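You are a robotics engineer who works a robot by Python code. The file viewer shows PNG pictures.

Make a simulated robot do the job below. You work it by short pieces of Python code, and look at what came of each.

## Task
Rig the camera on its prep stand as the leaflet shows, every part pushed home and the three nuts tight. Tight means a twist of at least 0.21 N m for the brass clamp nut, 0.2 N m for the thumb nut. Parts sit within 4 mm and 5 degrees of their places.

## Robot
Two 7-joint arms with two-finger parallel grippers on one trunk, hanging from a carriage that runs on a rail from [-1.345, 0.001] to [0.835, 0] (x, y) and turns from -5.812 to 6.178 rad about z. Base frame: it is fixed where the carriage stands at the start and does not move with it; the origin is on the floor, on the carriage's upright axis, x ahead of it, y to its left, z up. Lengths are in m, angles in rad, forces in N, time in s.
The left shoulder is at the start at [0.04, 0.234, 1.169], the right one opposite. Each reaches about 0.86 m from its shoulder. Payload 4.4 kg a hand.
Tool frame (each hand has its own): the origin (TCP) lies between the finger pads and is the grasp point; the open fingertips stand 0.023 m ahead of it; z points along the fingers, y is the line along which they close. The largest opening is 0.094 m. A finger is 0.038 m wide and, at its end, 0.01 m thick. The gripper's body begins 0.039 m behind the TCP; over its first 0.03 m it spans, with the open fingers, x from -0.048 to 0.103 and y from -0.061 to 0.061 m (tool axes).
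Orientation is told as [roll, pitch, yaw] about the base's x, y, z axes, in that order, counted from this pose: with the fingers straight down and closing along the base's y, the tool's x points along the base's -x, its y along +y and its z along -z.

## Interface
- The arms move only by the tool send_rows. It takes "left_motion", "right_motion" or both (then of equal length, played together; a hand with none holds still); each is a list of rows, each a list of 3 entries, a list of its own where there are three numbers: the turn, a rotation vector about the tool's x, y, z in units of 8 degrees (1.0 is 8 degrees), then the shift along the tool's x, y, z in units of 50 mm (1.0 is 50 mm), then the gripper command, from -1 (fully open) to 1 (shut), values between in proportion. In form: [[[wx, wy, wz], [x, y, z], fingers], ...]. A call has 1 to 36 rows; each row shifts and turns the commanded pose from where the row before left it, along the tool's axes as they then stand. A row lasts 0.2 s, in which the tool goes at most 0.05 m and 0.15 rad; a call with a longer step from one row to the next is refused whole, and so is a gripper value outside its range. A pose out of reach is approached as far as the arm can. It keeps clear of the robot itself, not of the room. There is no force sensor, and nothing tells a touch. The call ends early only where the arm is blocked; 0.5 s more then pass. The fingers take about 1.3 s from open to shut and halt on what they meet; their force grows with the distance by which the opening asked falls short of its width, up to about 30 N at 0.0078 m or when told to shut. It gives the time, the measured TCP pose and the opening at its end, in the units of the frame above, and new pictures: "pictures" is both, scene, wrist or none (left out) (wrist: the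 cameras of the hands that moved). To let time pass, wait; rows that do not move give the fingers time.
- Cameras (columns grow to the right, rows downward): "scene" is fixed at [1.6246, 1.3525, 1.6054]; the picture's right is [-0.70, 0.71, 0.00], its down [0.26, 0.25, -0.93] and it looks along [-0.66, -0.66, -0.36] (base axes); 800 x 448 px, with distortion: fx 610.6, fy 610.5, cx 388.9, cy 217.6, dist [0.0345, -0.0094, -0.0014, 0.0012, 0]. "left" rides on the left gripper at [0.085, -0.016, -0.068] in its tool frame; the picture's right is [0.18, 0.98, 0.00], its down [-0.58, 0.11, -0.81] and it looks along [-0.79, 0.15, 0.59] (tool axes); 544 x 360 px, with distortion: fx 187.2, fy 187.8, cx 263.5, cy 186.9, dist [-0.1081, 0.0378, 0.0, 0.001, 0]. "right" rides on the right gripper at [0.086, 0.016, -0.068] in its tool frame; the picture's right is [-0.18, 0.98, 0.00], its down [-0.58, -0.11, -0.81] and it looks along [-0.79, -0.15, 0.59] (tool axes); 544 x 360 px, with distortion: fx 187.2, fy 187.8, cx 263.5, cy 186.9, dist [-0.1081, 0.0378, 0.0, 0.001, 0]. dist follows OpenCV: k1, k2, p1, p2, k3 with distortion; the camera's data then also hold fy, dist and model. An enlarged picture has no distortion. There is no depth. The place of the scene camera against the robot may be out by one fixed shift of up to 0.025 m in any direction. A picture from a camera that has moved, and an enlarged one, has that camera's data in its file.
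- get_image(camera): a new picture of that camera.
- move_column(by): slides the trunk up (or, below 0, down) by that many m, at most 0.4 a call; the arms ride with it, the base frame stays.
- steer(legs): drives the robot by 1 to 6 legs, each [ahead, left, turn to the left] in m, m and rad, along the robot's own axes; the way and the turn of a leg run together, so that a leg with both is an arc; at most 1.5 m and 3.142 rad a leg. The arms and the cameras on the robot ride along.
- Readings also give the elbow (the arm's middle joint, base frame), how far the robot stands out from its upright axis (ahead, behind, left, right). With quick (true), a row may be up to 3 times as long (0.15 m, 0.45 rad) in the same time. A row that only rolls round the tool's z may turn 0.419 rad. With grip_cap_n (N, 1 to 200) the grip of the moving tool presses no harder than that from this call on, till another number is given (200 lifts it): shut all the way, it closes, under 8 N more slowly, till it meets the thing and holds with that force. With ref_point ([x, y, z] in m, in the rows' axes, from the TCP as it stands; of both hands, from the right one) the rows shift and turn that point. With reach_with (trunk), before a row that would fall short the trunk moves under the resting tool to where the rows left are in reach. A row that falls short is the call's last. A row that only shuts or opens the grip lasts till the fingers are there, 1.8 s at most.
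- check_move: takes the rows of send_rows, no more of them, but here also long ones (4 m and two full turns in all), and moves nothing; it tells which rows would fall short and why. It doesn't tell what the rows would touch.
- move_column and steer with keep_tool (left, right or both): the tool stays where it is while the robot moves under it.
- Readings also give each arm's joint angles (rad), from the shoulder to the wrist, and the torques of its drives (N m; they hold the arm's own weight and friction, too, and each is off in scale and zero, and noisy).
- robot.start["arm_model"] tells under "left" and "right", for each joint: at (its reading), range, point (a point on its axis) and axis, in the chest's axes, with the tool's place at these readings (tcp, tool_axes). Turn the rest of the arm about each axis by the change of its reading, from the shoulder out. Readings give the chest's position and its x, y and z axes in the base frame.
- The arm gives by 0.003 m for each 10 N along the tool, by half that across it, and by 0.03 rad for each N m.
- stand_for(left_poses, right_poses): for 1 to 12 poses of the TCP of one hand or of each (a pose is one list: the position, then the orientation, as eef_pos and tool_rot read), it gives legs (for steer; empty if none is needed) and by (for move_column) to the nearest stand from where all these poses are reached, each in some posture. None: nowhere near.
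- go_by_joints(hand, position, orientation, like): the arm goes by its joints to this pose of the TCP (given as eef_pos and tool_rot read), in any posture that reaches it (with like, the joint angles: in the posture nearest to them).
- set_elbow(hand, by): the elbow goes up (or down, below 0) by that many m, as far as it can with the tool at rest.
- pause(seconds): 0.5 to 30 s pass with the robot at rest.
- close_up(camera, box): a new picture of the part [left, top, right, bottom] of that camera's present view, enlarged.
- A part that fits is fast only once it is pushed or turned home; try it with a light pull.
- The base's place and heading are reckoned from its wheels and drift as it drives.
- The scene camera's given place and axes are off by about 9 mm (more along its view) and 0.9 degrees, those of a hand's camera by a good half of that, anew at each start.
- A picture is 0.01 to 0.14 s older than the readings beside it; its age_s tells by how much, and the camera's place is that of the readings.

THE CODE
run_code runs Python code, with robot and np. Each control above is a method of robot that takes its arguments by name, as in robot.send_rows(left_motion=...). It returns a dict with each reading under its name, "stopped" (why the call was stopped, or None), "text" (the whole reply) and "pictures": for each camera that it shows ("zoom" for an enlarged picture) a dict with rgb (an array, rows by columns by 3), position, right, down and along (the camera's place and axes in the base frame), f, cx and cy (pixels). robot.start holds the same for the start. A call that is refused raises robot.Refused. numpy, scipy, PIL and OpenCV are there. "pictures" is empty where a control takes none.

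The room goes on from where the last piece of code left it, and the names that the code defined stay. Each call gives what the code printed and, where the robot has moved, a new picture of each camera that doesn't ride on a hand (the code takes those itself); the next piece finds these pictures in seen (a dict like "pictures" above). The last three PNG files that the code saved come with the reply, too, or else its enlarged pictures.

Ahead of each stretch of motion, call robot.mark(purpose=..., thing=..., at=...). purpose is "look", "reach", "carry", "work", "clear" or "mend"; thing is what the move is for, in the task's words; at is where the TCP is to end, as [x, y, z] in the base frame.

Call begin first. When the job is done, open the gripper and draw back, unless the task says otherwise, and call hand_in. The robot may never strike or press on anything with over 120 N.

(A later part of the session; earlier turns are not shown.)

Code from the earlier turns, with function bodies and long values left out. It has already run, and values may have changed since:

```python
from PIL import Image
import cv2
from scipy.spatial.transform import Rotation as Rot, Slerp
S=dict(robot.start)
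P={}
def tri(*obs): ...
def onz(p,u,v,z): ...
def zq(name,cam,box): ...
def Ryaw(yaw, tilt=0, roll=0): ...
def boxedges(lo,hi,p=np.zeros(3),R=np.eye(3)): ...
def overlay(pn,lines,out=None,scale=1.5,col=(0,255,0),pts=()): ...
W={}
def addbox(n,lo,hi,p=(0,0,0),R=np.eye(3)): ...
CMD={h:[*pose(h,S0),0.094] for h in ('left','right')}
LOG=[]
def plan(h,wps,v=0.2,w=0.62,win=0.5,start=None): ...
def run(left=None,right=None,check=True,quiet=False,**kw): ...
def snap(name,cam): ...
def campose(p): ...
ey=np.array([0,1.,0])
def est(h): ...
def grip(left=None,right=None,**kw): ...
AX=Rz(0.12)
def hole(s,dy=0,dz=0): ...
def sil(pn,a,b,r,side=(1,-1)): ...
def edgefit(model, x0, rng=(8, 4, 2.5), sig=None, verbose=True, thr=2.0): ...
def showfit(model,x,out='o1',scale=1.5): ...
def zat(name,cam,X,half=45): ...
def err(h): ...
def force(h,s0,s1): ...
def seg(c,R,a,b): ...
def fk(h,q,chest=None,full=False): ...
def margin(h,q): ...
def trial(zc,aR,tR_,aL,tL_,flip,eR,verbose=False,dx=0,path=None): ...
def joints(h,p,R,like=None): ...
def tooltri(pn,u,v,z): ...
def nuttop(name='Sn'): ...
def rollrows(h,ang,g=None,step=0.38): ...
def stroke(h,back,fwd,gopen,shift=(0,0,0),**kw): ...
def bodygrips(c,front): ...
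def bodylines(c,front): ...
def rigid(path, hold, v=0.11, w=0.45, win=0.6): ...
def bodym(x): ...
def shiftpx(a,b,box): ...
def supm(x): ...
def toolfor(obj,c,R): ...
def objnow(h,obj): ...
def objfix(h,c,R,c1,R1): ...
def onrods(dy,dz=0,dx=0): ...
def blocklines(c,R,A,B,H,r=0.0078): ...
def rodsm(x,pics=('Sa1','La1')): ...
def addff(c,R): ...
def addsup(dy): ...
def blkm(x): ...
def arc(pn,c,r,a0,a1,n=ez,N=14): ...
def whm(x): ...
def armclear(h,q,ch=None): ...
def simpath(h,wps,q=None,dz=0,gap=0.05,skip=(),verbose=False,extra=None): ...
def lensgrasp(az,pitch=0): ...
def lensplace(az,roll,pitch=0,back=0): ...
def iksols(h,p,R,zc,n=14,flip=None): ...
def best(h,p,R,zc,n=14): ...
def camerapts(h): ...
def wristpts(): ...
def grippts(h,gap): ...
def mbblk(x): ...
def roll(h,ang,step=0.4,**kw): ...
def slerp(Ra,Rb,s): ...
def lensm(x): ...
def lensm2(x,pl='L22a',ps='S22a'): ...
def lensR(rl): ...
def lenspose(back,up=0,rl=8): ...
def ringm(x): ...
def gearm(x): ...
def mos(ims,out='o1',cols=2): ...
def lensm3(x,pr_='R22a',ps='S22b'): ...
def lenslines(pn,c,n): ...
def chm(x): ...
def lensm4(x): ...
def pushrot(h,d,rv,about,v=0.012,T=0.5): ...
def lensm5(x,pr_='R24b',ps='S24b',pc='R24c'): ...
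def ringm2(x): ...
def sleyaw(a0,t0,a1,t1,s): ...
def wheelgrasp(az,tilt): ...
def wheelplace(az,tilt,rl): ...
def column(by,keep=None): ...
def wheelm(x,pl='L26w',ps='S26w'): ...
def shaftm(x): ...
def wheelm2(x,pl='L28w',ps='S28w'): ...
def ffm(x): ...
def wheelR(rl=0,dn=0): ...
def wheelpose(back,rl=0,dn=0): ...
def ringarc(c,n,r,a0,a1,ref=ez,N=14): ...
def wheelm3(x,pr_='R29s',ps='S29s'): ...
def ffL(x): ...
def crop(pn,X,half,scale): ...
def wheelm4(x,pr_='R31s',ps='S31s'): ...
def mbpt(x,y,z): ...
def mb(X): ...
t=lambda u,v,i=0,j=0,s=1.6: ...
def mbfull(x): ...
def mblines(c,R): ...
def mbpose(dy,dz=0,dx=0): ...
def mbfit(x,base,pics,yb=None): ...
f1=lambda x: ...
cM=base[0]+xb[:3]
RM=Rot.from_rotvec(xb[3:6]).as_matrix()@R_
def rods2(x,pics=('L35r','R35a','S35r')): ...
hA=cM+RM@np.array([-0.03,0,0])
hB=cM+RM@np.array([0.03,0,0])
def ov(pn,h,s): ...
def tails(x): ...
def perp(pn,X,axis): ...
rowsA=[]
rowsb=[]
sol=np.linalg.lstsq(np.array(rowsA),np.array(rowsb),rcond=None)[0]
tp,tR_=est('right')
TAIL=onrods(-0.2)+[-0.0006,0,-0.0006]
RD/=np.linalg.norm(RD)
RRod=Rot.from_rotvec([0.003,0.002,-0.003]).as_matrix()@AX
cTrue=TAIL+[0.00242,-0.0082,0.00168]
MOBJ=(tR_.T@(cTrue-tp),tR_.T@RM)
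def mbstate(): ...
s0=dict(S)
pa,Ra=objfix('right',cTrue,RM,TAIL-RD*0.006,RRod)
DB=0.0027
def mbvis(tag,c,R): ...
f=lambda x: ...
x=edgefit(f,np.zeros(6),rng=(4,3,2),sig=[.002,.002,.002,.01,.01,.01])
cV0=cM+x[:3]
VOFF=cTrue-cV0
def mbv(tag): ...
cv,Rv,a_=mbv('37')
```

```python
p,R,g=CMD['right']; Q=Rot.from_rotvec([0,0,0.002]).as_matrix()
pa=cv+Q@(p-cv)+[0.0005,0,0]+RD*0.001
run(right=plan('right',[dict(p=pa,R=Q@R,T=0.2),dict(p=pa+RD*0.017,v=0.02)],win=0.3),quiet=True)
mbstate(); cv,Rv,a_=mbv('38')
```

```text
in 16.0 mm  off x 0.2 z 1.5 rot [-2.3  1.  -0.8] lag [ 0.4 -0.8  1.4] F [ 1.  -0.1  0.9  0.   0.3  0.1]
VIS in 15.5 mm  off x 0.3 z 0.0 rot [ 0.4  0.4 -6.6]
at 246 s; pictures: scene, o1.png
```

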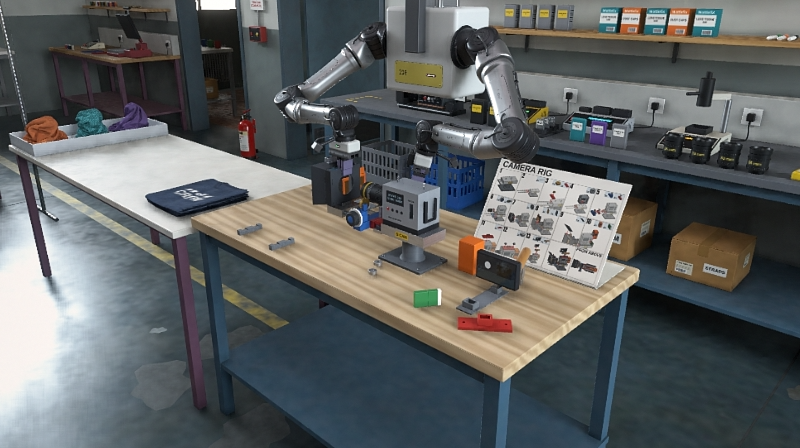

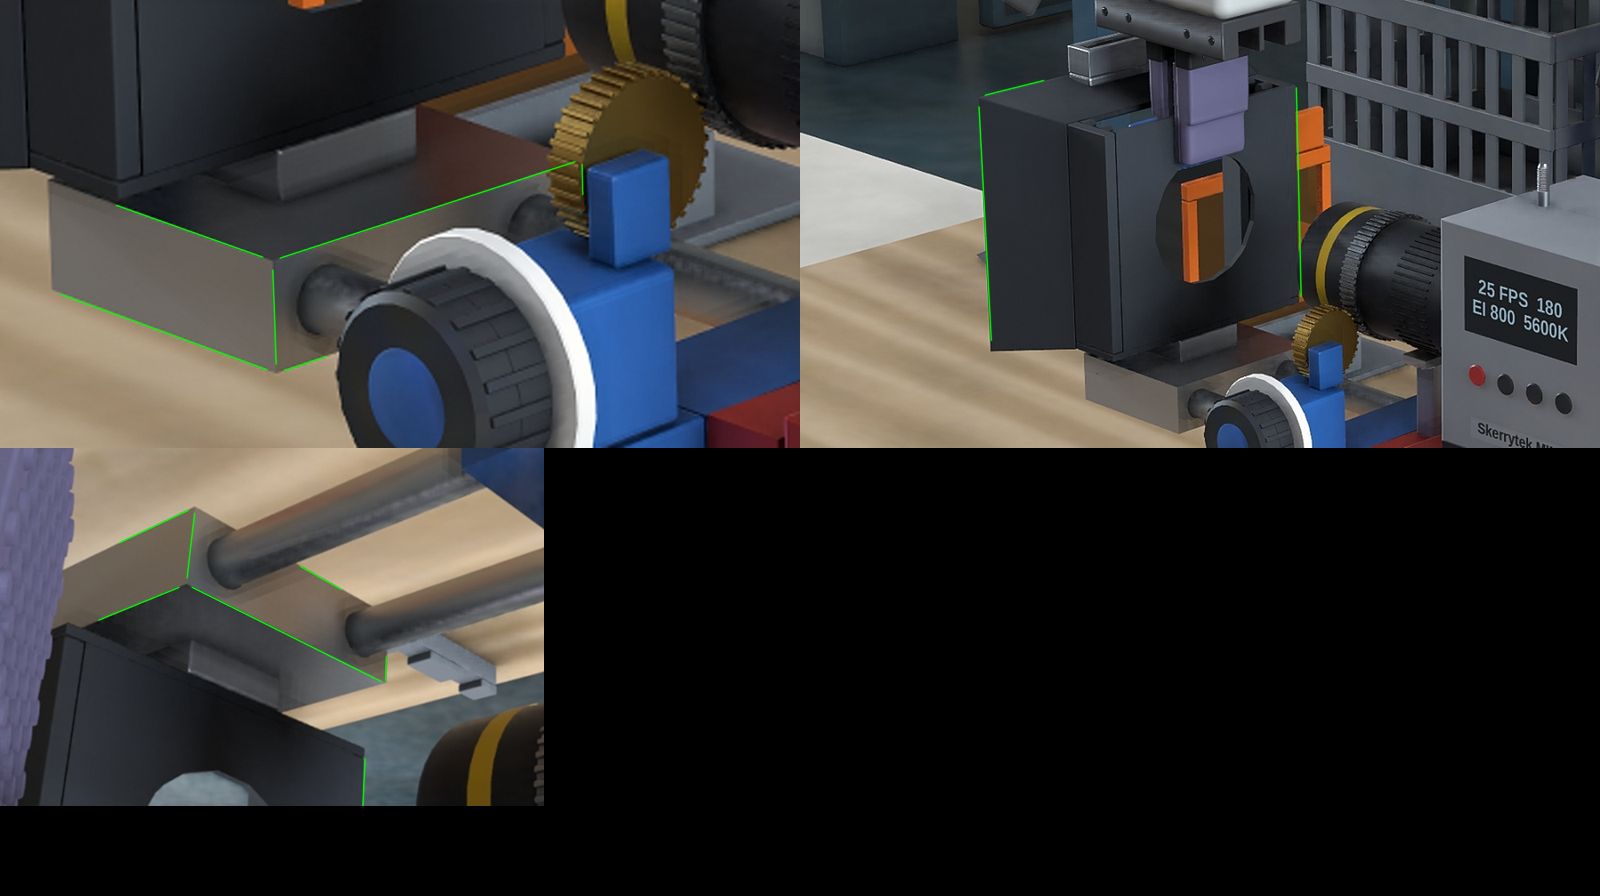

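```python
for step in (0.018,0.018,0.02,0.02):
    run(right=plan('right',[dict(p=CMD['right'][0]+RD*step,v=0.035)],win=0.2),quiet=True)
    c_,R_,a_=mbstate()
    if err('right')[1]<-2.6: break
cv,Rv,a_=mbv('39')
```

```text
in 33.9 mm  off x 0.4 z 0.6 rot [-4.3  3.3 -0.5] lag [ 0.9 -0.7  0.5] F [ 1.3  1.9  1.8 -0.2  0.2  0.1]
in 51.7 mm  off x -0.1 z 1.1 rot [-4.6  1.6 -0.5] lag [ 0.2 -0.8  1.1] F [ 2.1  1.3  1.9 -0.2  0.4  0. ]
in 72.7 mm  off x -0.5 z 1.7 rot [-3.3  1.9 -0.4] lag [-0.1  0.   1.6] F [ 0.9  3.7  1.4 -0.4  0.3  0.1]
in 91.2 mm  off x -0.0 z 1.8 rot [-3.4 -0.4 -0.4] lag [-0.  -1.5  1.8] F [ 1.5  4.5  2.6 -0.5  0.3  0.1]
VIS in 91.3 mm  off x 0.4 z -0.1 rot [ 2.9 -2.8 -4.1]
at 251 s; pictures: scene, o1.png
```

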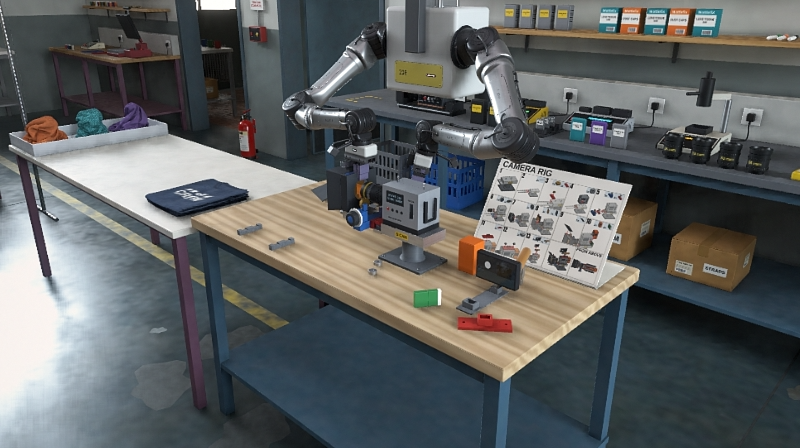

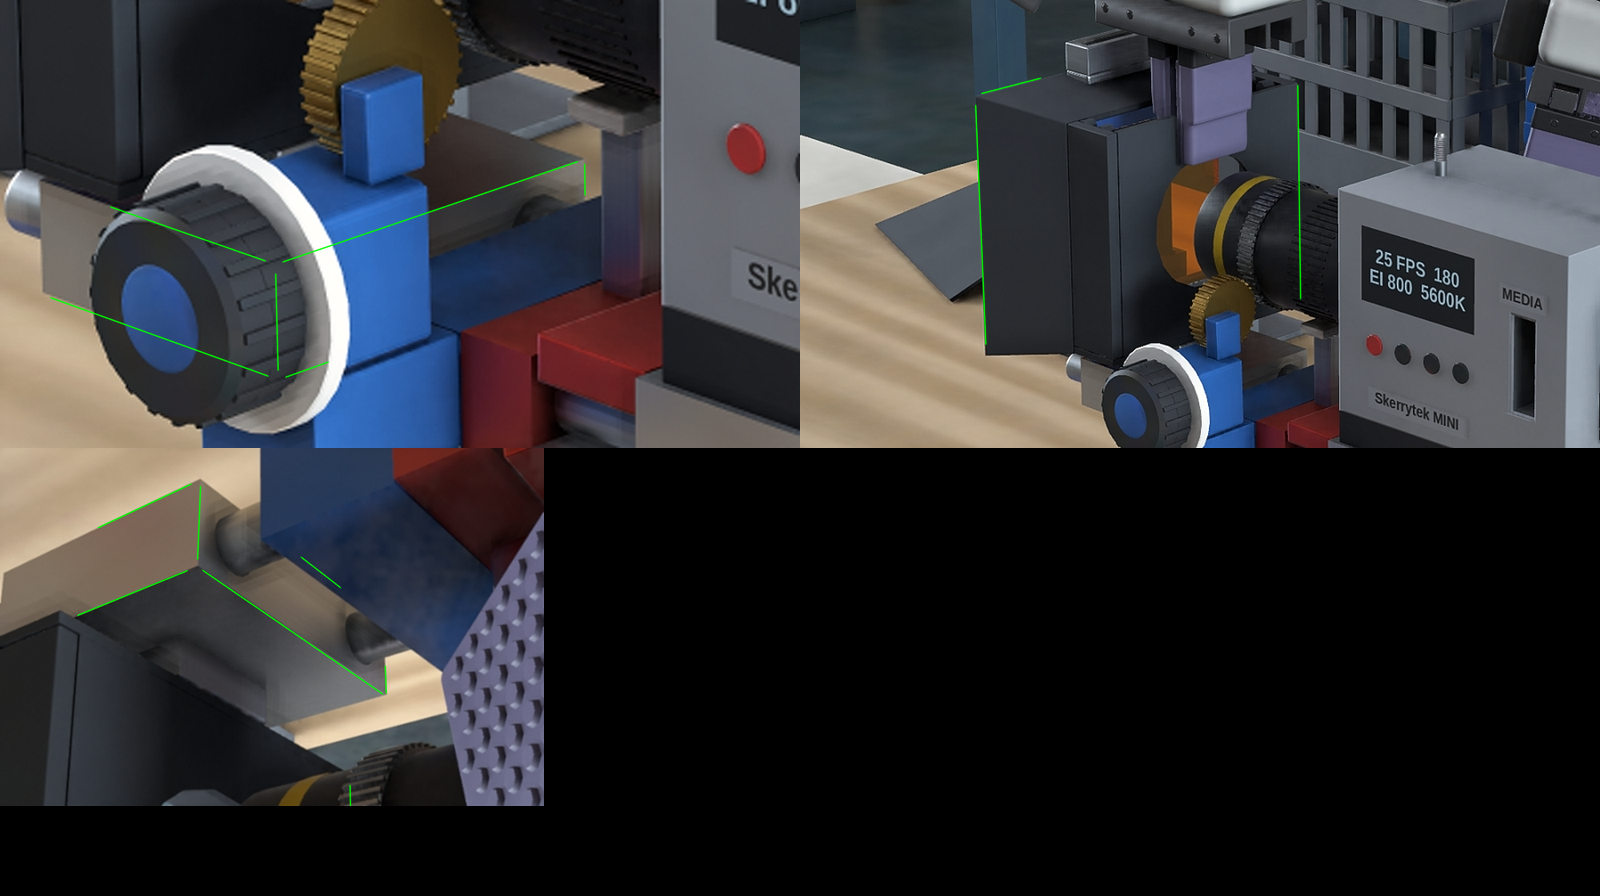

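```python
p,R,g=CMD['right']
run(right=plan('right',[dict(p=p+RD*0.018,v=0.03),dict(p=p+RD*0.0228,R=Rot.from_rotvec([0.012,0,0]).as_matrix()@R,v=0.01)],win=0.2),quiet=True)
c_,R_,a_=mbstate(); print(S['right_joint torques'],LOG[-2]['S']['right_joint torques'])
zat('L40b','left',onrods(-0.089,0,-0.02),40); zat('R40a','right',onrods(-0.089,0.01,0.04),45); zat('S40m','scene',onrods(-0.1,0.07),62)
mos([cv2.resize(P['L40b']['rgb'],None,fx=1.4,fy=1.4),cv2.resize(P['R40a']['rgb'],None,fx=1.4,fy=1.4),P['S40m']['rgb']])
```

```text
in 111.4 mm  off x 0.8 z -0.2 rot [-7.5 -0.3  1.7] lag [ 0.9 -3.5 -0.2] F [ 1.  11.   1.8 -0.3  0.1 -0.1]
[20.94, -4.89, 9.11, 4.64, -0.06, 1.33, 0.22] [20.92, -2.27, 8.64, 3.76, 0.11, 0.01, -0.02]
at 252 s; pictures: scene, o1.png
```

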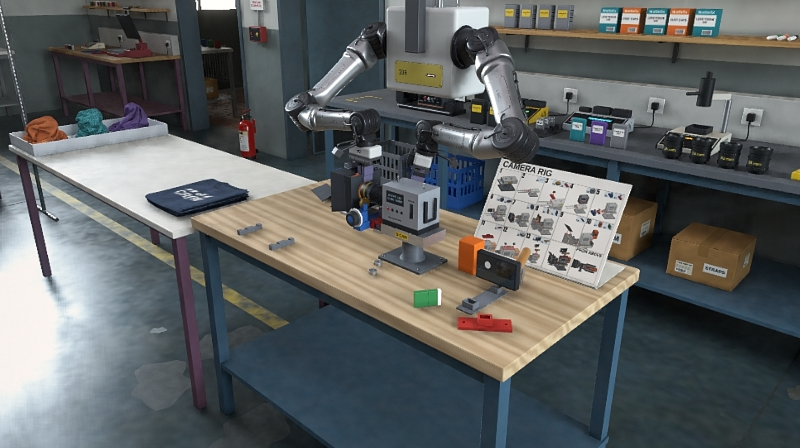

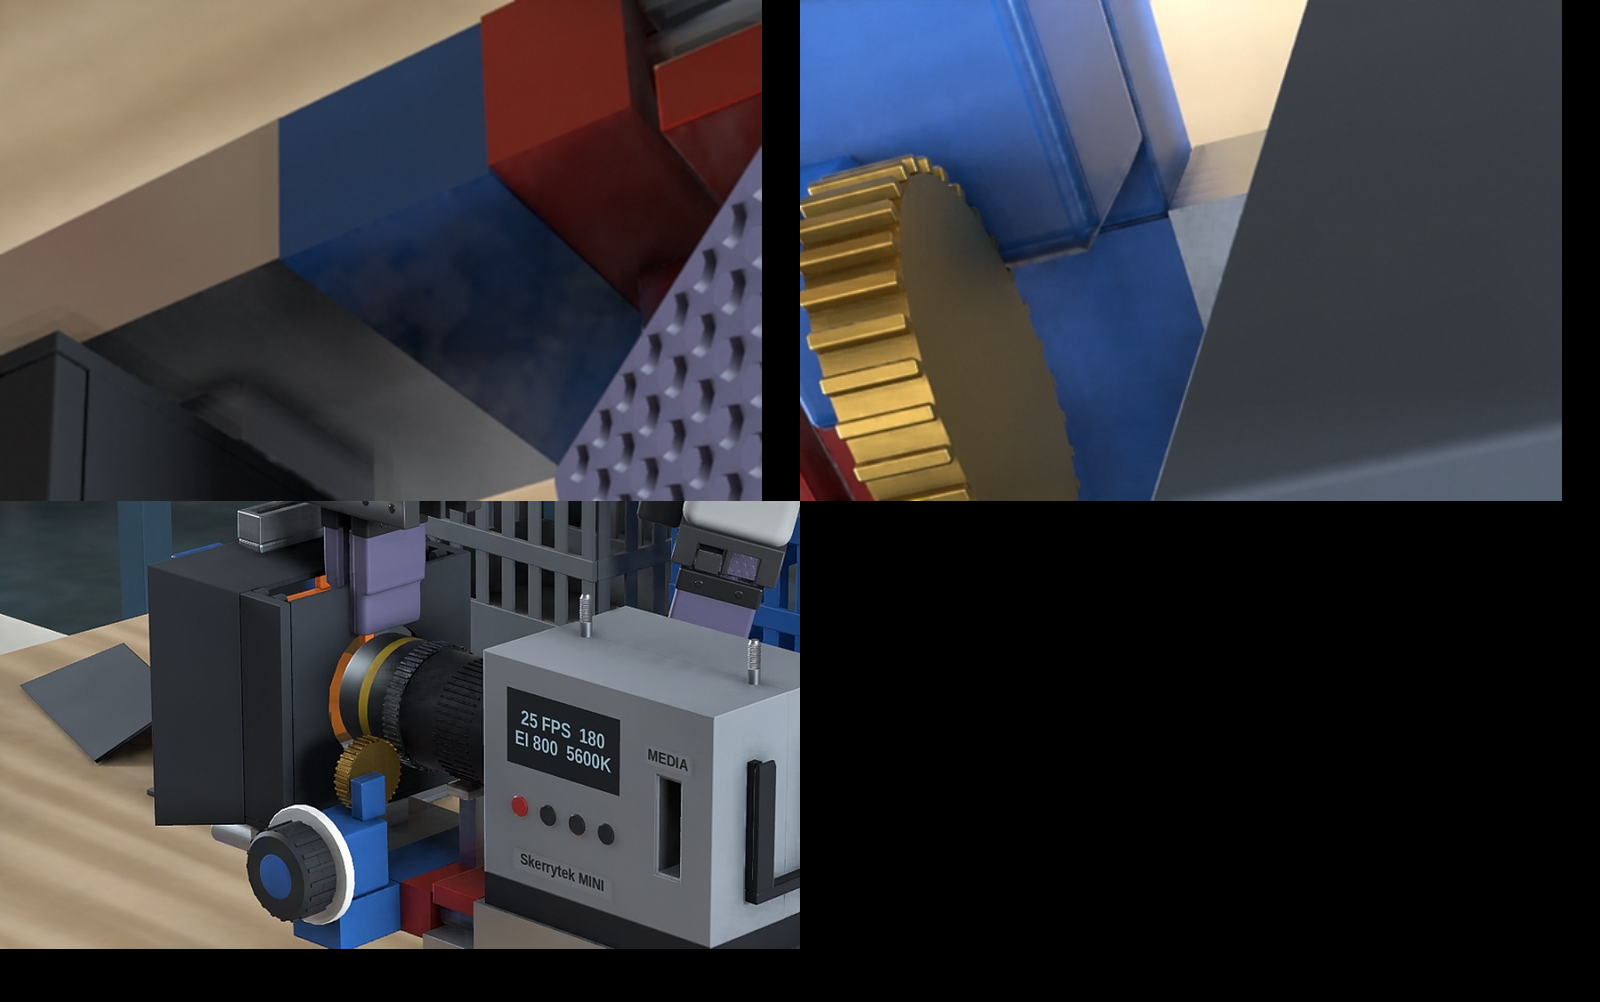

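```python
p,R,g=CMD['right']
robot.mark(purpose='clear',thing='matte box',at=(p+[0,0,0.06]).tolist())
run(right=plan('right',[dict(p=p-RD*0.0024+[0.0004,0,-0.0003],R=Rot.from_rotvec([-0.011,0,0]).as_matrix()@R,T=0.4)],win=0.2),quiet=True)
grip(right=0.013)
print(err('right'))
run(right=plan('right',[dict(p=CMD['right'][0]+[0,0,0.06],v=0.1)],win=0.3))
MH=onrods(-0.089)+[0,0,-0.0005]
def mh(x,y,z): return MH+AX@np.array([x,y-DB,z-0.0128])
zat('R41a','right',mh(0.055,-0.036,0.157),40); zat('R41b','right',mh(0.0,-0.087,0.18),70); snap('R41','right'); zat('S41t','scene',mh(0,-0.05,0.16),30); zat('S41m','scene',mh(0,-0.03,0.09),62)
zq('L41f','left',[45,85,175,215]); zat('L41b','left',onrods(-0.089,0,-0.02),40)
mos([cv2.resize(P[n]['rgb'],None,fx=1.4,fy=1.4) for n in ('R41a','R41b','L41f','L41b')]+[P['S41t']['rgb'],P['Sfil']['rgb']])
```

```text
grip t 253.8 None 0.0698 0.0129
[ 1.6809 -0.9091  1.4376]
t 255.2 rows 5
right p [0.3681 0.0361 1.1451] err mm [ 1.2 -1.7  0.3] rot mrad [ 3.4  4.4 -2.1] gap 0.0129 
   q [1.047, 0.227, -1.45, 1.939, 1.098, -1.742, -1.499] tq [19.88, -1.75, 7.43, 2.54, 0.11, -0.02, 0.06] elb [0.363, -0.2841, 1.2663]
at 255 s; pictures: scene, R41.png, o1.png
```

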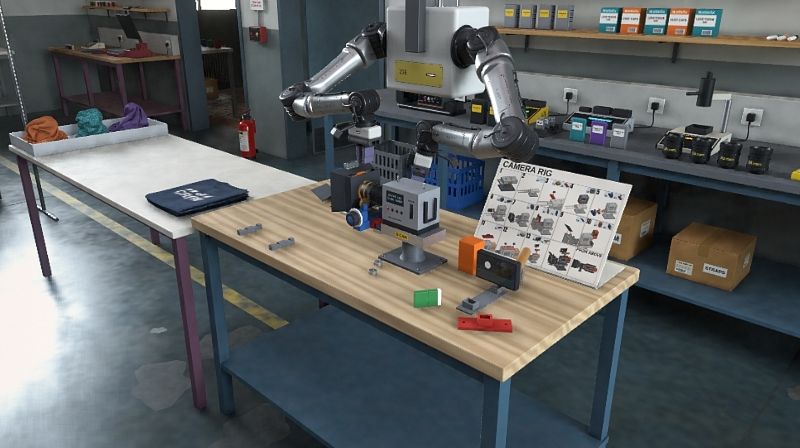

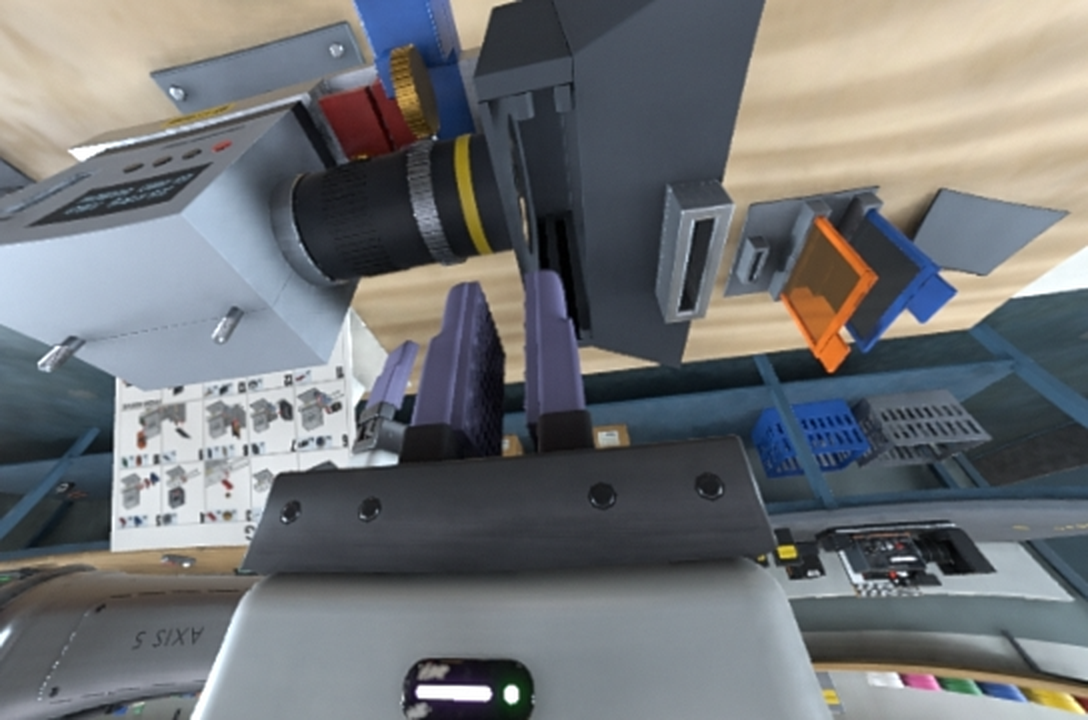

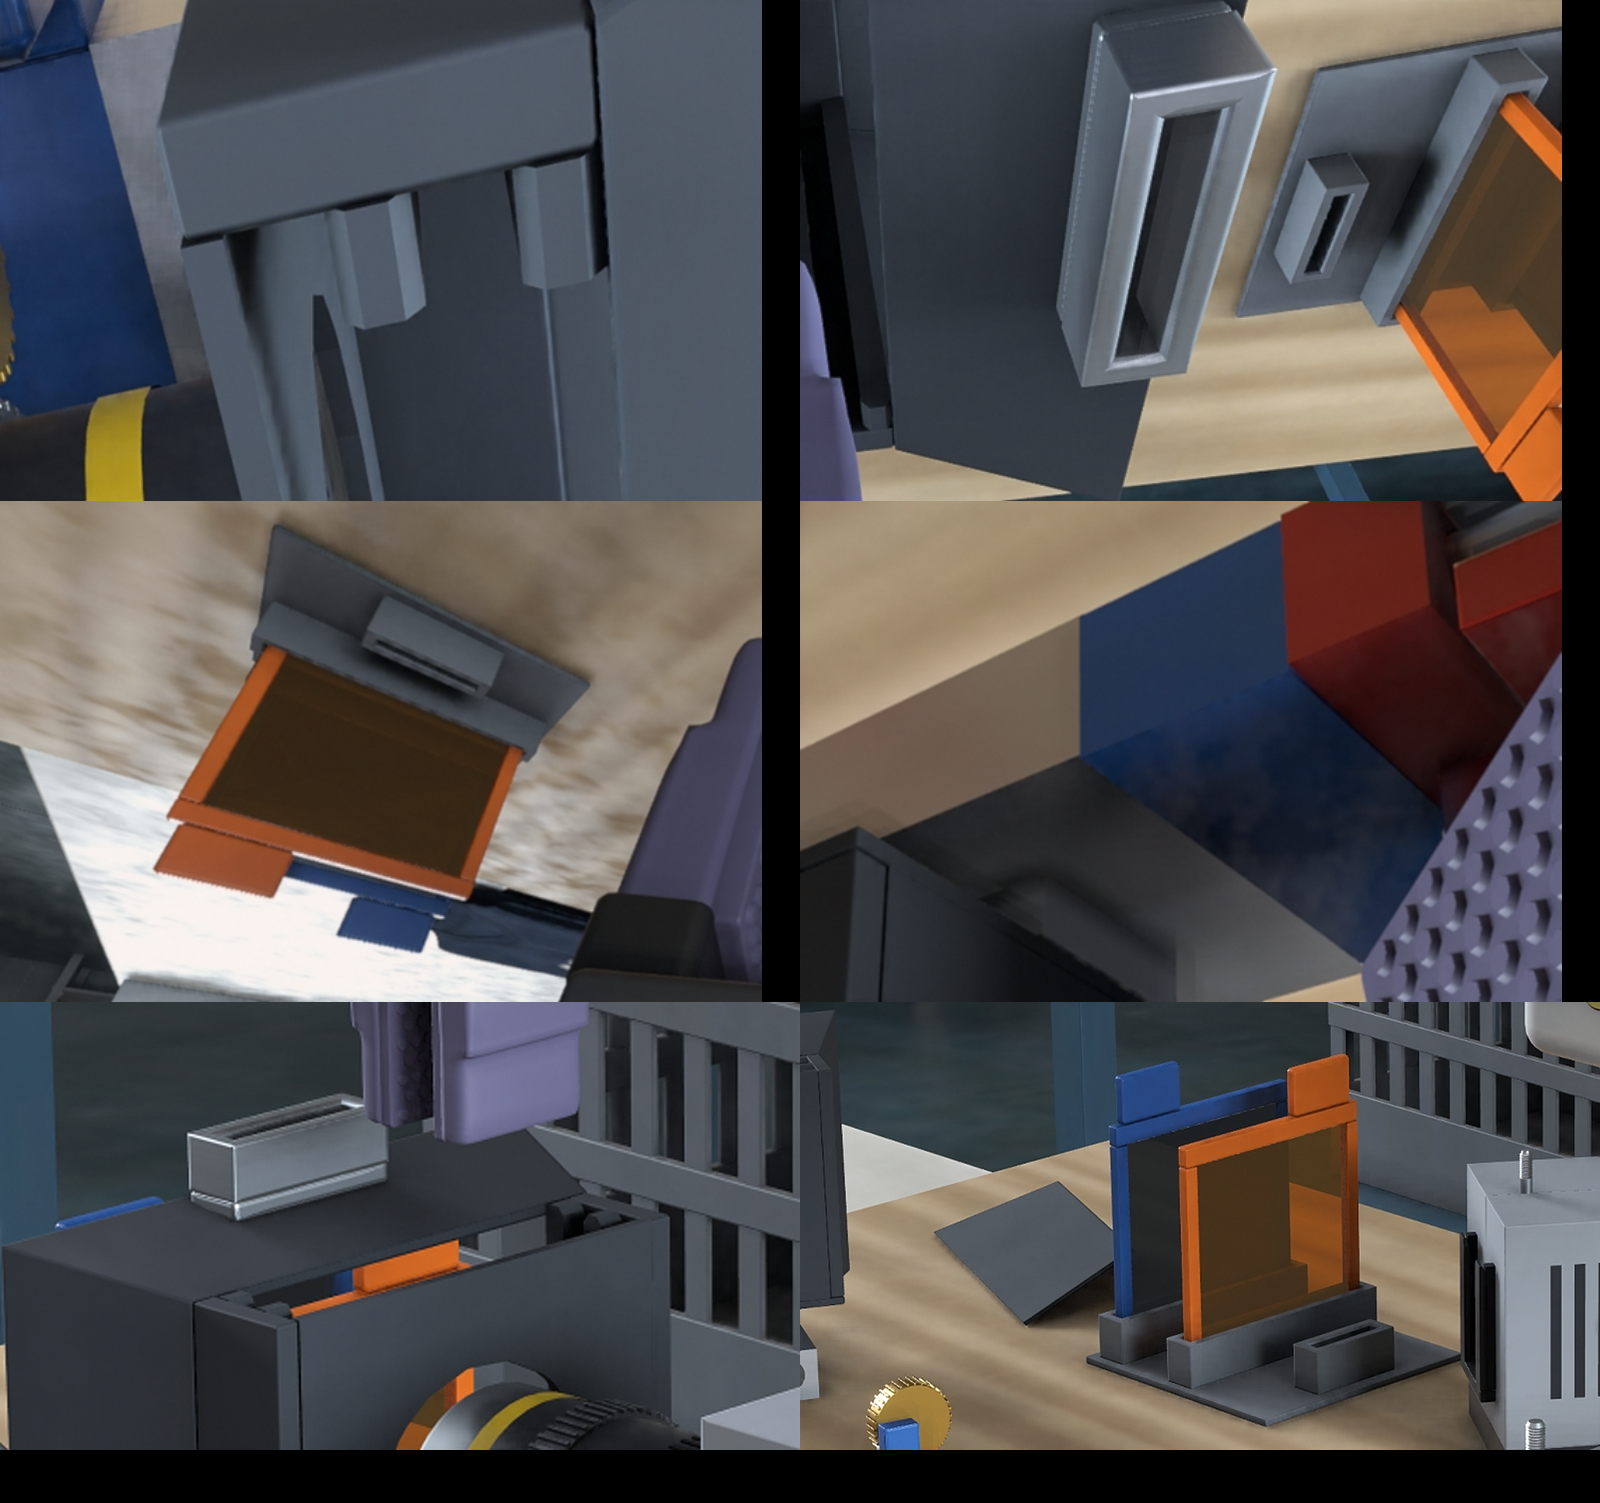

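```python
zq('R41f','right',[370,90,500,195]); zq('R41g','right',[445,80,544,150])
mos([cv2.resize(P['R41f']['rgb'],None,fx=1.6,fy=1.6),cv2.resize(P['R41g']['rgb'],None,fx=1.6,fy=1.6)],'o1')
Image.fromarray(cv2.resize(P['Sfil']['rgb'][30:440,100:700],None,fx=2.5,fy=2.5,interpolation=cv2.INTER_CUBIC)).save('o2.png')
def mhi(X): return np.round(AX.T@(np.array(X)-MH)+[0,DB,0.0128],4)
t=lambda u,v,u0=0,v0=0,s=1.4:((u-u0+0.5)/s-0.5,(v-v0+0.5)/s-0.5)
X,e=tri(('R41a',*t(160,129)),('S41t',277,1326-1002)); print('frame corner',mhi(X),e); zf=X[2]
for n,q in dict(ir=(183,240),of=(590,30),if_=(597,150),bp1=(222,234),d0=(330,209),d0t=(345,209),d1t=(388,200),d1=(413,195),d2=(368,328),d3=(405,320),g0=(511,168),g0t=(534,166),g2=(549,288)).items(): print(n,mhi(onz('R41a',*t(*q),zf)))
X,e=tri(('R41b',*t(1131,97,800)),('S41t',234,1146-1002)); print('shoe +x rear',mhi(X),e); zs=X[2]
for n,q in dict(nf=(1275,70),fr=(1083,385),ff=(1186,372),s1=(1155,111),s2=(1239,98),s3=(1106,371),s4=(1166,364)).items(): print(n,mhi(onz('R41b',*t(*q,800),zs)))
```

```text
frame corner [ 0.0641 -0.0231  0.1549] [0.23 0.23]
ir [ 0.0578 -0.0227  0.1549]
of [ 0.0637 -0.051   0.1549]
if_ [ 0.0576 -0.0509  0.1549]
bp1 [ 0.0577 -0.0254  0.1549]
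d0 [ 0.0577 -0.0329  0.1549]
d0t [ 0.0575 -0.0339  0.1549]
d1t [ 0.0574 -0.0369  0.1549]
d1 [ 0.0574 -0.0386  0.1549]
d2 [ 0.0504 -0.0341  0.1549]
d3 [ 0.0504 -0.0368  0.1549]
g0 [ 0.0577 -0.0452  0.1549]
g0t [ 0.0575 -0.0468  0.1549]
g2 [ 0.0504 -0.047   0.1549]
shoe +x rear [ 0.0253 -0.0793  0.179 ] [0.23 0.23]
nf [ 0.0254 -0.095   0.179 ]
fr [-0.0239 -0.0794  0.179 ]
ff [-0.024 -0.095  0.179]
s1 [ 0.0227 -0.0823  0.179 ]
s2 [ 0.0225 -0.0918  0.179 ]
s3 [-0.0213 -0.0826  0.179 ]
s4 [-0.0216 -0.0915  0.179 ]
at 255 s; pictures: o1.png, o2.png
```

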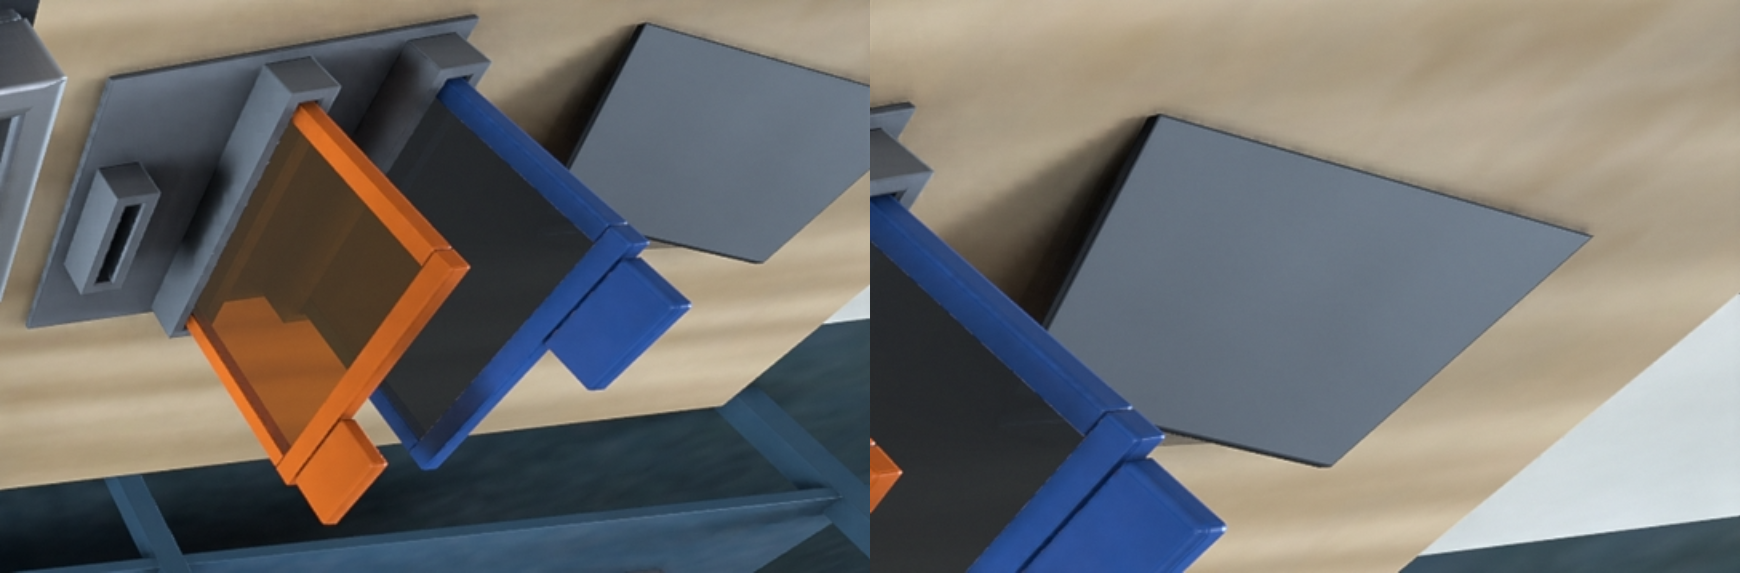

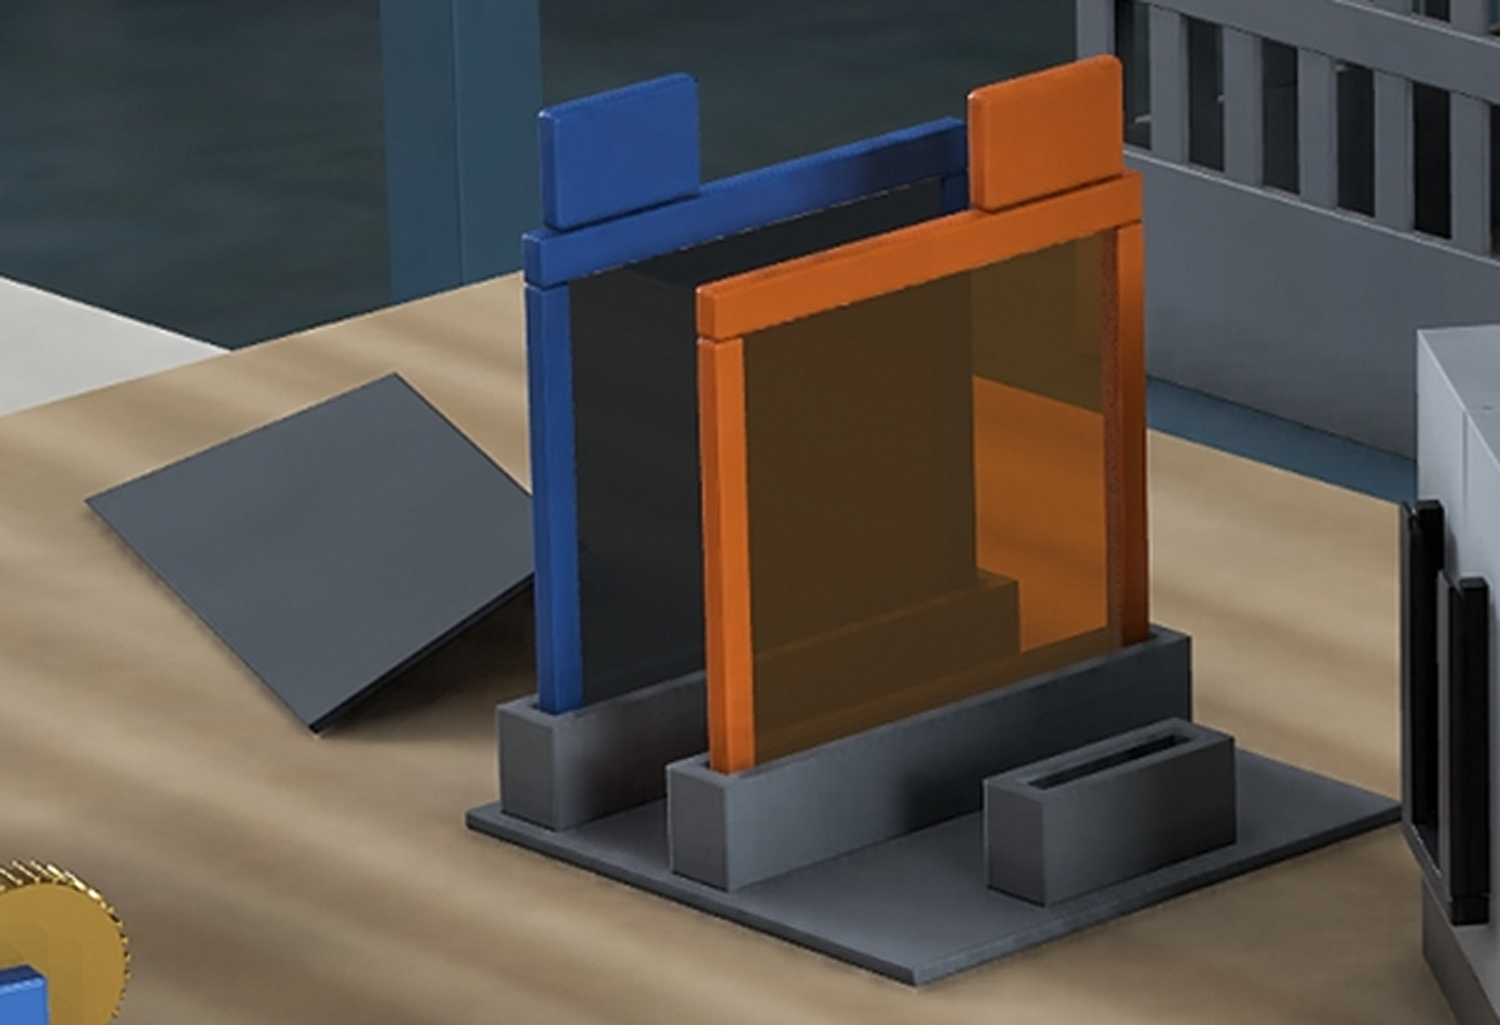

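```python
sf=lambda u,v:((u+0.5)/2.5-0.5+100,(v+0.5)/2.5-0.5+30)
t=lambda u,v,u0=0,v0=0,s=1.6:((u-u0+0.5)/s-0.5,(v-v0+0.5)/s-0.5)
for n,a,b in [('or bar +x +y',(714,293),(450,268)),('or bar -x +y',(1140,173),(290,484)),('or tab +x',(985,96),(381,465)),('or tab -x',(1120,58),(326,523)),('bl bar +x',(541,237),(631,245)),('bl tab +x',(556,115),(681,308)),('bl tab -x',(696,76),(592,388))]:
    print(n,*tri(('Sfil',*sf(*a)),('R41f',*t(*b))))
for n,a,b in [('flag wide +y',(311,727),(1157,115)),('flag wide -y',(86,500),(1591,236)),('flag narrow -y',(396,373),(1331,465))]:
    print(n,*tri(('Sfil',*sf(*a)),('R41g',*t(*b,870.4))))
```

```text
or bar +x +y [ 0.2165 -0.2416  0.975 ] [0.17 0.17]
or bar -x +y [ 0.1029 -0.245   0.9734] [0.6 0.6]
or tab +x [ 0.142  -0.2474  0.9964] [1.06 1.06]
or tab -x [ 0.1089 -0.2441  0.9979] [0.88 0.88]
bl bar +x [ 0.2166 -0.2908  0.9758] [0.26 0.26]
bl tab +x [ 0.2099 -0.2939  0.9981] [0.27 0.27]
bl tab -x [ 0.1787 -0.2889  1.0003] [0.52 0.52]
flag wide +y [ 0.209  -0.3751  0.8545] [0.42 0.42]
flag wide -y [ 0.1494 -0.5192  0.8557] [0.69 0.69]
flag narrow -y [ 0.1003 -0.4753  0.8825] [0.22 0.22]
at 255 s; pictures: none, as the robot has not moved
```

```python
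TP=dict(a=0.0567,t=0.003,z1=0.1215,ta=0.0195,tb=0.0525,z2=0.1455,tt=0.0028)
ZB=0.854
def trayedges(c,R,tp,s):
    a,t,z1,ta,tb,z2,tt=tp
    return boxedges((-a,-t,0),(a,t,z1),c,R)+boxedges((min(s*ta,s*tb),-tt,z1),(max(s*ta,s*tb),tt,z2),c,R)
def silbox(pn,lo,hi,c,R,which):
    # silhouette edges of a box along axis 'which', seen from picture pn
    C,_=campose(P[pn]); l=R.T@(C-c); o=[]; lo=np.array(lo);hi=np.array(hi); i=which; j,k=[a for a in range(3) if a!=i]
    for sj in (0,1):
        for sk in (0,1):
            vj=(l[j]>hi[j]) if sj else (l[j]<lo[j]); vk=(l[k]>hi[k]) if sk else (l[k]<lo[k])
            if vj!=vk:
                p=np.zeros(3); p[j]=(hi if sj else lo)[j]; p[k]=(hi if sk else lo)[k]; q=p.copy(); p[i]=lo[i]; q[i]=hi[i]; o.append(((sj,sk),p,q))
    return o
def sb(pn,lo,hi,c,R,which,f0=0.1,f1=0.9,sel=None):
    return [(pn,seg(c,R,p+(q-p)*f0,p+(q-p)*f1)) for key,p,q in silbox(pn,lo,hi,c,R,which) if sel is None or sel(key)]
def traysm(x):
    a,t,z1,ta,tb,z2,tt=x[8:]; o=[]
    for k,s,pics in ((0,-1,('Sfil','R41f','L41f')),(4,1,('Sfil','R41f','R32e'))):
        c=np.array([x[k],x[k+1],ZB]); R=Rot.from_rotvec([x[k+3],0,x[k+2]]).as_matrix()
        for pn in pics:
            lo,hi=(min(s*ta,s*tb),-tt,z1),(max(s*ta,s*tb),tt,z2)
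            o+=sb(pn,lo,hi,c,R,2,0.3,0.85); o+=sb(pn,lo,hi,c,R,0,0.15,0.85,lambda k:k[1]==1)
            o+=sb(pn,(-a,-t,0),(a,t,z1),c,R,2,0.3,0.9,(lambda k:k[0]==1) if (s>0 and pn!='R32e') else None)
            o+=sb(pn,(-a,-t,0),(a,t,z1),c,R,0,*((0.45,0.9) if s<0 else (0.15,0.55)),lambda k:k[1]==1)
    return o
x0=np.r_[0.160,-0.246,0.0,0,0.160,-0.293,0,0,list(TP.values())]
xtr=edgefit(traysm,x0,rng=(8,5,3,2),sig=[.003,.003,.03,.03]*2+[.001,.0003,.002,.002,.002,.002,.0003]); showfit(traysm,xtr,'o1',1.0)
```

```text
fit [ 0.1612 -0.2436  0.0409  0.0103  0.1591 -0.2962  0.0114 -0.0211  0.0552  0.0047  0.1204  0.0211  0.0495  0.1423  0.0066] med|r| [0.5, 0.8, 0.3, 1.3, 0.3, 0.3, 1.4, 0.2, None, 0.3, 0.2, 0.7, None, 0.2, 1.1, 0.2, 0.7, 0.2, 0.3, 0.0, 0.5, 0.6, 0.4, 0.2, 0.0, 0.5, 0.3, 1.6, None, 0.5, 0.5, 0.5, 1.0, 0.8]
at 255 s; pictures: o1.png
```

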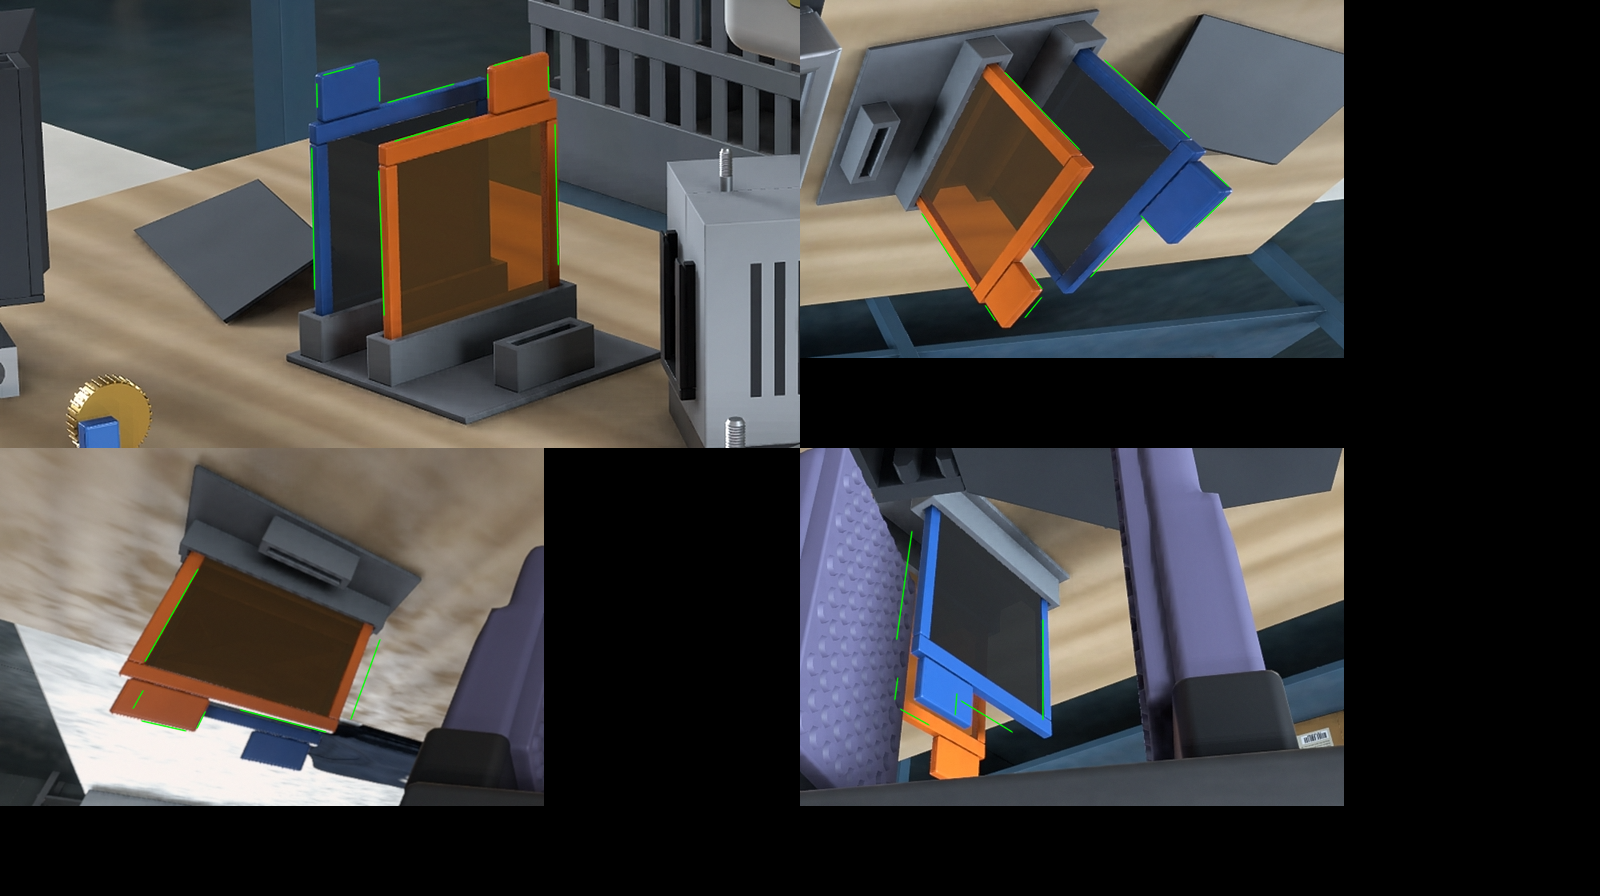

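```python
lf=lambda u,v:t(u,v,0,501,1.4)
for n,a,b in [('or bar +x +y',(714,293),(471,897)),('or bar -x +y',(1140,173),(168,817)),('or tab +x',(985,96),(272,896)),('or tab -x',(1120,58),(154,871)),('bl tab +x',(556,115),(422,951)),('bl tab -x',(696,76),(338,934))]:
    print(n,*tri(('Sfil',*sf(*a)),('L41f',*lf(*b))))
print(*tri(('Sfil',*sf(524,234)),('R32e',*t(196,335))))
```

```text
or bar +x +y [ 0.2117 -0.2472  0.9722] [0.57 0.57]
or bar -x +y [ 0.0989 -0.2485  0.9723] [0.12 0.12]
or tab +x [ 0.1399 -0.2483  0.996 ] [0.33 0.33]
or tab -x [ 0.1034 -0.2489  0.9965] [0.14 0.14]
bl tab +x [ 0.2061 -0.2978  0.9958] [0.63 0.63]
bl tab -x [ 0.1691 -0.2991  0.996 ] [0.37 0.37]
[ 0.2097 -0.3027  0.974 ] [1.75 1.75]
at 255 s; pictures: none, as the robot has not moved
```

```python
x0=np.r_[0.1553,-0.2508,0.0,0,0.1553,-0.3008,0,0,0.0567,0.003,0.119,0.015,0.0525,0.143,0.003]
xtr=edgefit(traysm,x0,rng=(5,3,2),sig=[.002,.002,.01,.02]*2+[.0005,.0001,.002,.002,.002,.002,.0001]); showfit(traysm,xtr,'o1',1.0)
W.pop('filters',None)
addbox('fholder',(0.085,-0.315,0.85),(0.225,-0.19,0.878))
addbox('trayO',(-0.057,-0.003,0),(0.057,0.003,0.143),(xtr[0],xtr[1],ZB)); addbox('trayB',(-0.057,-0.003,0),(0.057,0.003,0.143),(xtr[4],xtr[5],ZB))
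addbox('mbframe',(-0.064,-0.051,0.038),(0.064,-0.022,0.156),mh(0,0,0),AX); addbox('mbhood',(-0.082,-0.097,0.031),(0.082,-0.051,0.163),mh(0,0,0),AX); addbox('mbshoe',(-0.025,-0.095,0.16),(0.025,-0.079,0.18),mh(0,0,0),AX); addbox('mbblock',(-0.044,-0.07,0),(0.044,0.003,0.025),mh(0,0,0),AX)
RX=Ryaw(180)
for nm,px,py in (('O',xtr[0]-0.034,xtr[1]),('B',xtr[4]+0.034,xtr[5])):
    g=np.array([px,py,0.999])
    print(nm); print(simpath('right',[((0.27,-0.12,1.14),RX),(g+[0,0,0.07],RX),(g,RX),(g+[0,0,0.05],RX),((0.25,-0.2,1.15),RX),((0.366+px-xtr[0],0.02,1.25),RX)],verbose=True))
```

```text
fit [ 0.1543 -0.251  -0.0048 -0.0015  0.1557 -0.2993  0.005   0.0041  0.0563  0.0022  0.1189  0.0139  0.0516  0.1428  0.0017] med|r| [0.5, 0.8, 0.1, 0.5, 0.5, 0.2, 1.3, 0.1, None, 0.5, 0.2, None, 0.3, 0.3, 1.5, 0.3, 0.0, 0.0, 0.3, 0.6, 0.8, 0.4, 0.5, 0.2, 0.3, 1.9, 0.4, 1.3, 0.2, 0.2, 0.1, 0.3, 0.3, 0.3]
O
[ 0.27 -0.12  1.14] [ 0.99  0.68 -1.56  2.46  1.01 -1.69 -1.4 ] elb [ 0.3  -0.44  1.28] err 0.0000 (np.float64(0.17831086347248323), 'mbshoe')
[ 0.12  -0.251  1.069] [ 0.6   1.2  -1.84  2.51  0.35 -1.43 -1.52] elb [ 0.13 -0.57  1.31] err 0.0739 (np.float64(0.15185701171059288), 'trayO')
[ 0.12  -0.251  0.999] [ 0.52  1.11 -1.85  2.45  0.28 -1.3  -1.52] elb [ 0.13 -0.56  1.28] err 0.0739 (np.float64(0.12200210417896754), 'trayO')
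[ 0.12  -0.251  1.049] [ 0.56  1.17 -1.83  2.51  0.32 -1.39 -1.53] elb [ 0.12 -0.57  1.3 ] err 0.0739 (np.float64(0.1478499656453676), 'trayO')
[ 0.25 -0.2   1.15] [ 0.98  0.98 -1.56  2.51  0.99 -1.6  -1.54] elb [ 0.23 -0.53  1.32] err 0.0739 (np.float64(0.218024714196054), 'mbshoe')
[0.332 0.02  1.25 ] [ 1.38  0.25 -1.51  2.15  1.42 -1.68 -1.26] elb [ 0.4  -0.3   1.38] err 0.0739 (np.float64(0.24657266398586286), 'mbshoe')
(array([ 1.3752,  0.2512, -1.5103,  2.1514,  1.418 , -1.6835, -1.2559]), {'err': 0.0739, 'lim': 0.0, 'j6': 1.3, 'arm': (0.122, 'trayO'), 'trav': 8.6})
B
[ 0.27 -0.12  1.14] [ 0.99  0.68 -1.56  2.46  1.01 -1.69 -1.4 ] elb [ 0.3  -0.44  1.28] err 0.0000 (np.float64(0.17831086347248323), 'mbshoe')
[ 0.19  -0.299  1.069] [ 0.7   1.33 -1.68  2.51  0.63 -1.25 -1.77] elb [ 0.11 -0.59  1.36] err 0.0239 (np.float64(0.18755599462816677), 'trayB')
[ 0.19  -0.299  0.999] [ 0.61  1.23 -1.72  2.34  0.52 -1.14 -1.75] elb [ 0.12 -0.58  1.32] err 0.0239 (np.float64(0.12200638225649621), 'trayB')
[ 0.19  -0.299  1.049] [ 0.67  1.3  -1.69  2.48  0.59 -1.22 -1.76] elb [ 0.12 -0.59  1.35] err 0.0239 (np.float64(0.17200214996062738), 'trayB')
[ 0.25 -0.2   1.15] [ 0.94  0.98 -1.52  2.51  0.99 -1.62 -1.55] elb [ 0.23 -0.53  1.31] err 0.0364 (np.float64(0.21795083960605446), 'mbshoe')
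[0.401 0.02  1.25 ] [ 1.38  0.27 -1.48  1.96  1.42 -1.67 -1.47] elb [ 0.4  -0.31  1.38] err 0.0364 (np.float64(0.2485120004122237), 'mbshoe')
(array([ 1.3827,  0.2732, -1.4833,  1.9572,  1.4162, -1.6718, -1.4734]), {'err': 0.0364, 'lim': 0.0, 'j6': 1.14, 'arm': (0.122, 'trayB'), 'trav': 9.0})
at 255 s; pictures: o1.png
```

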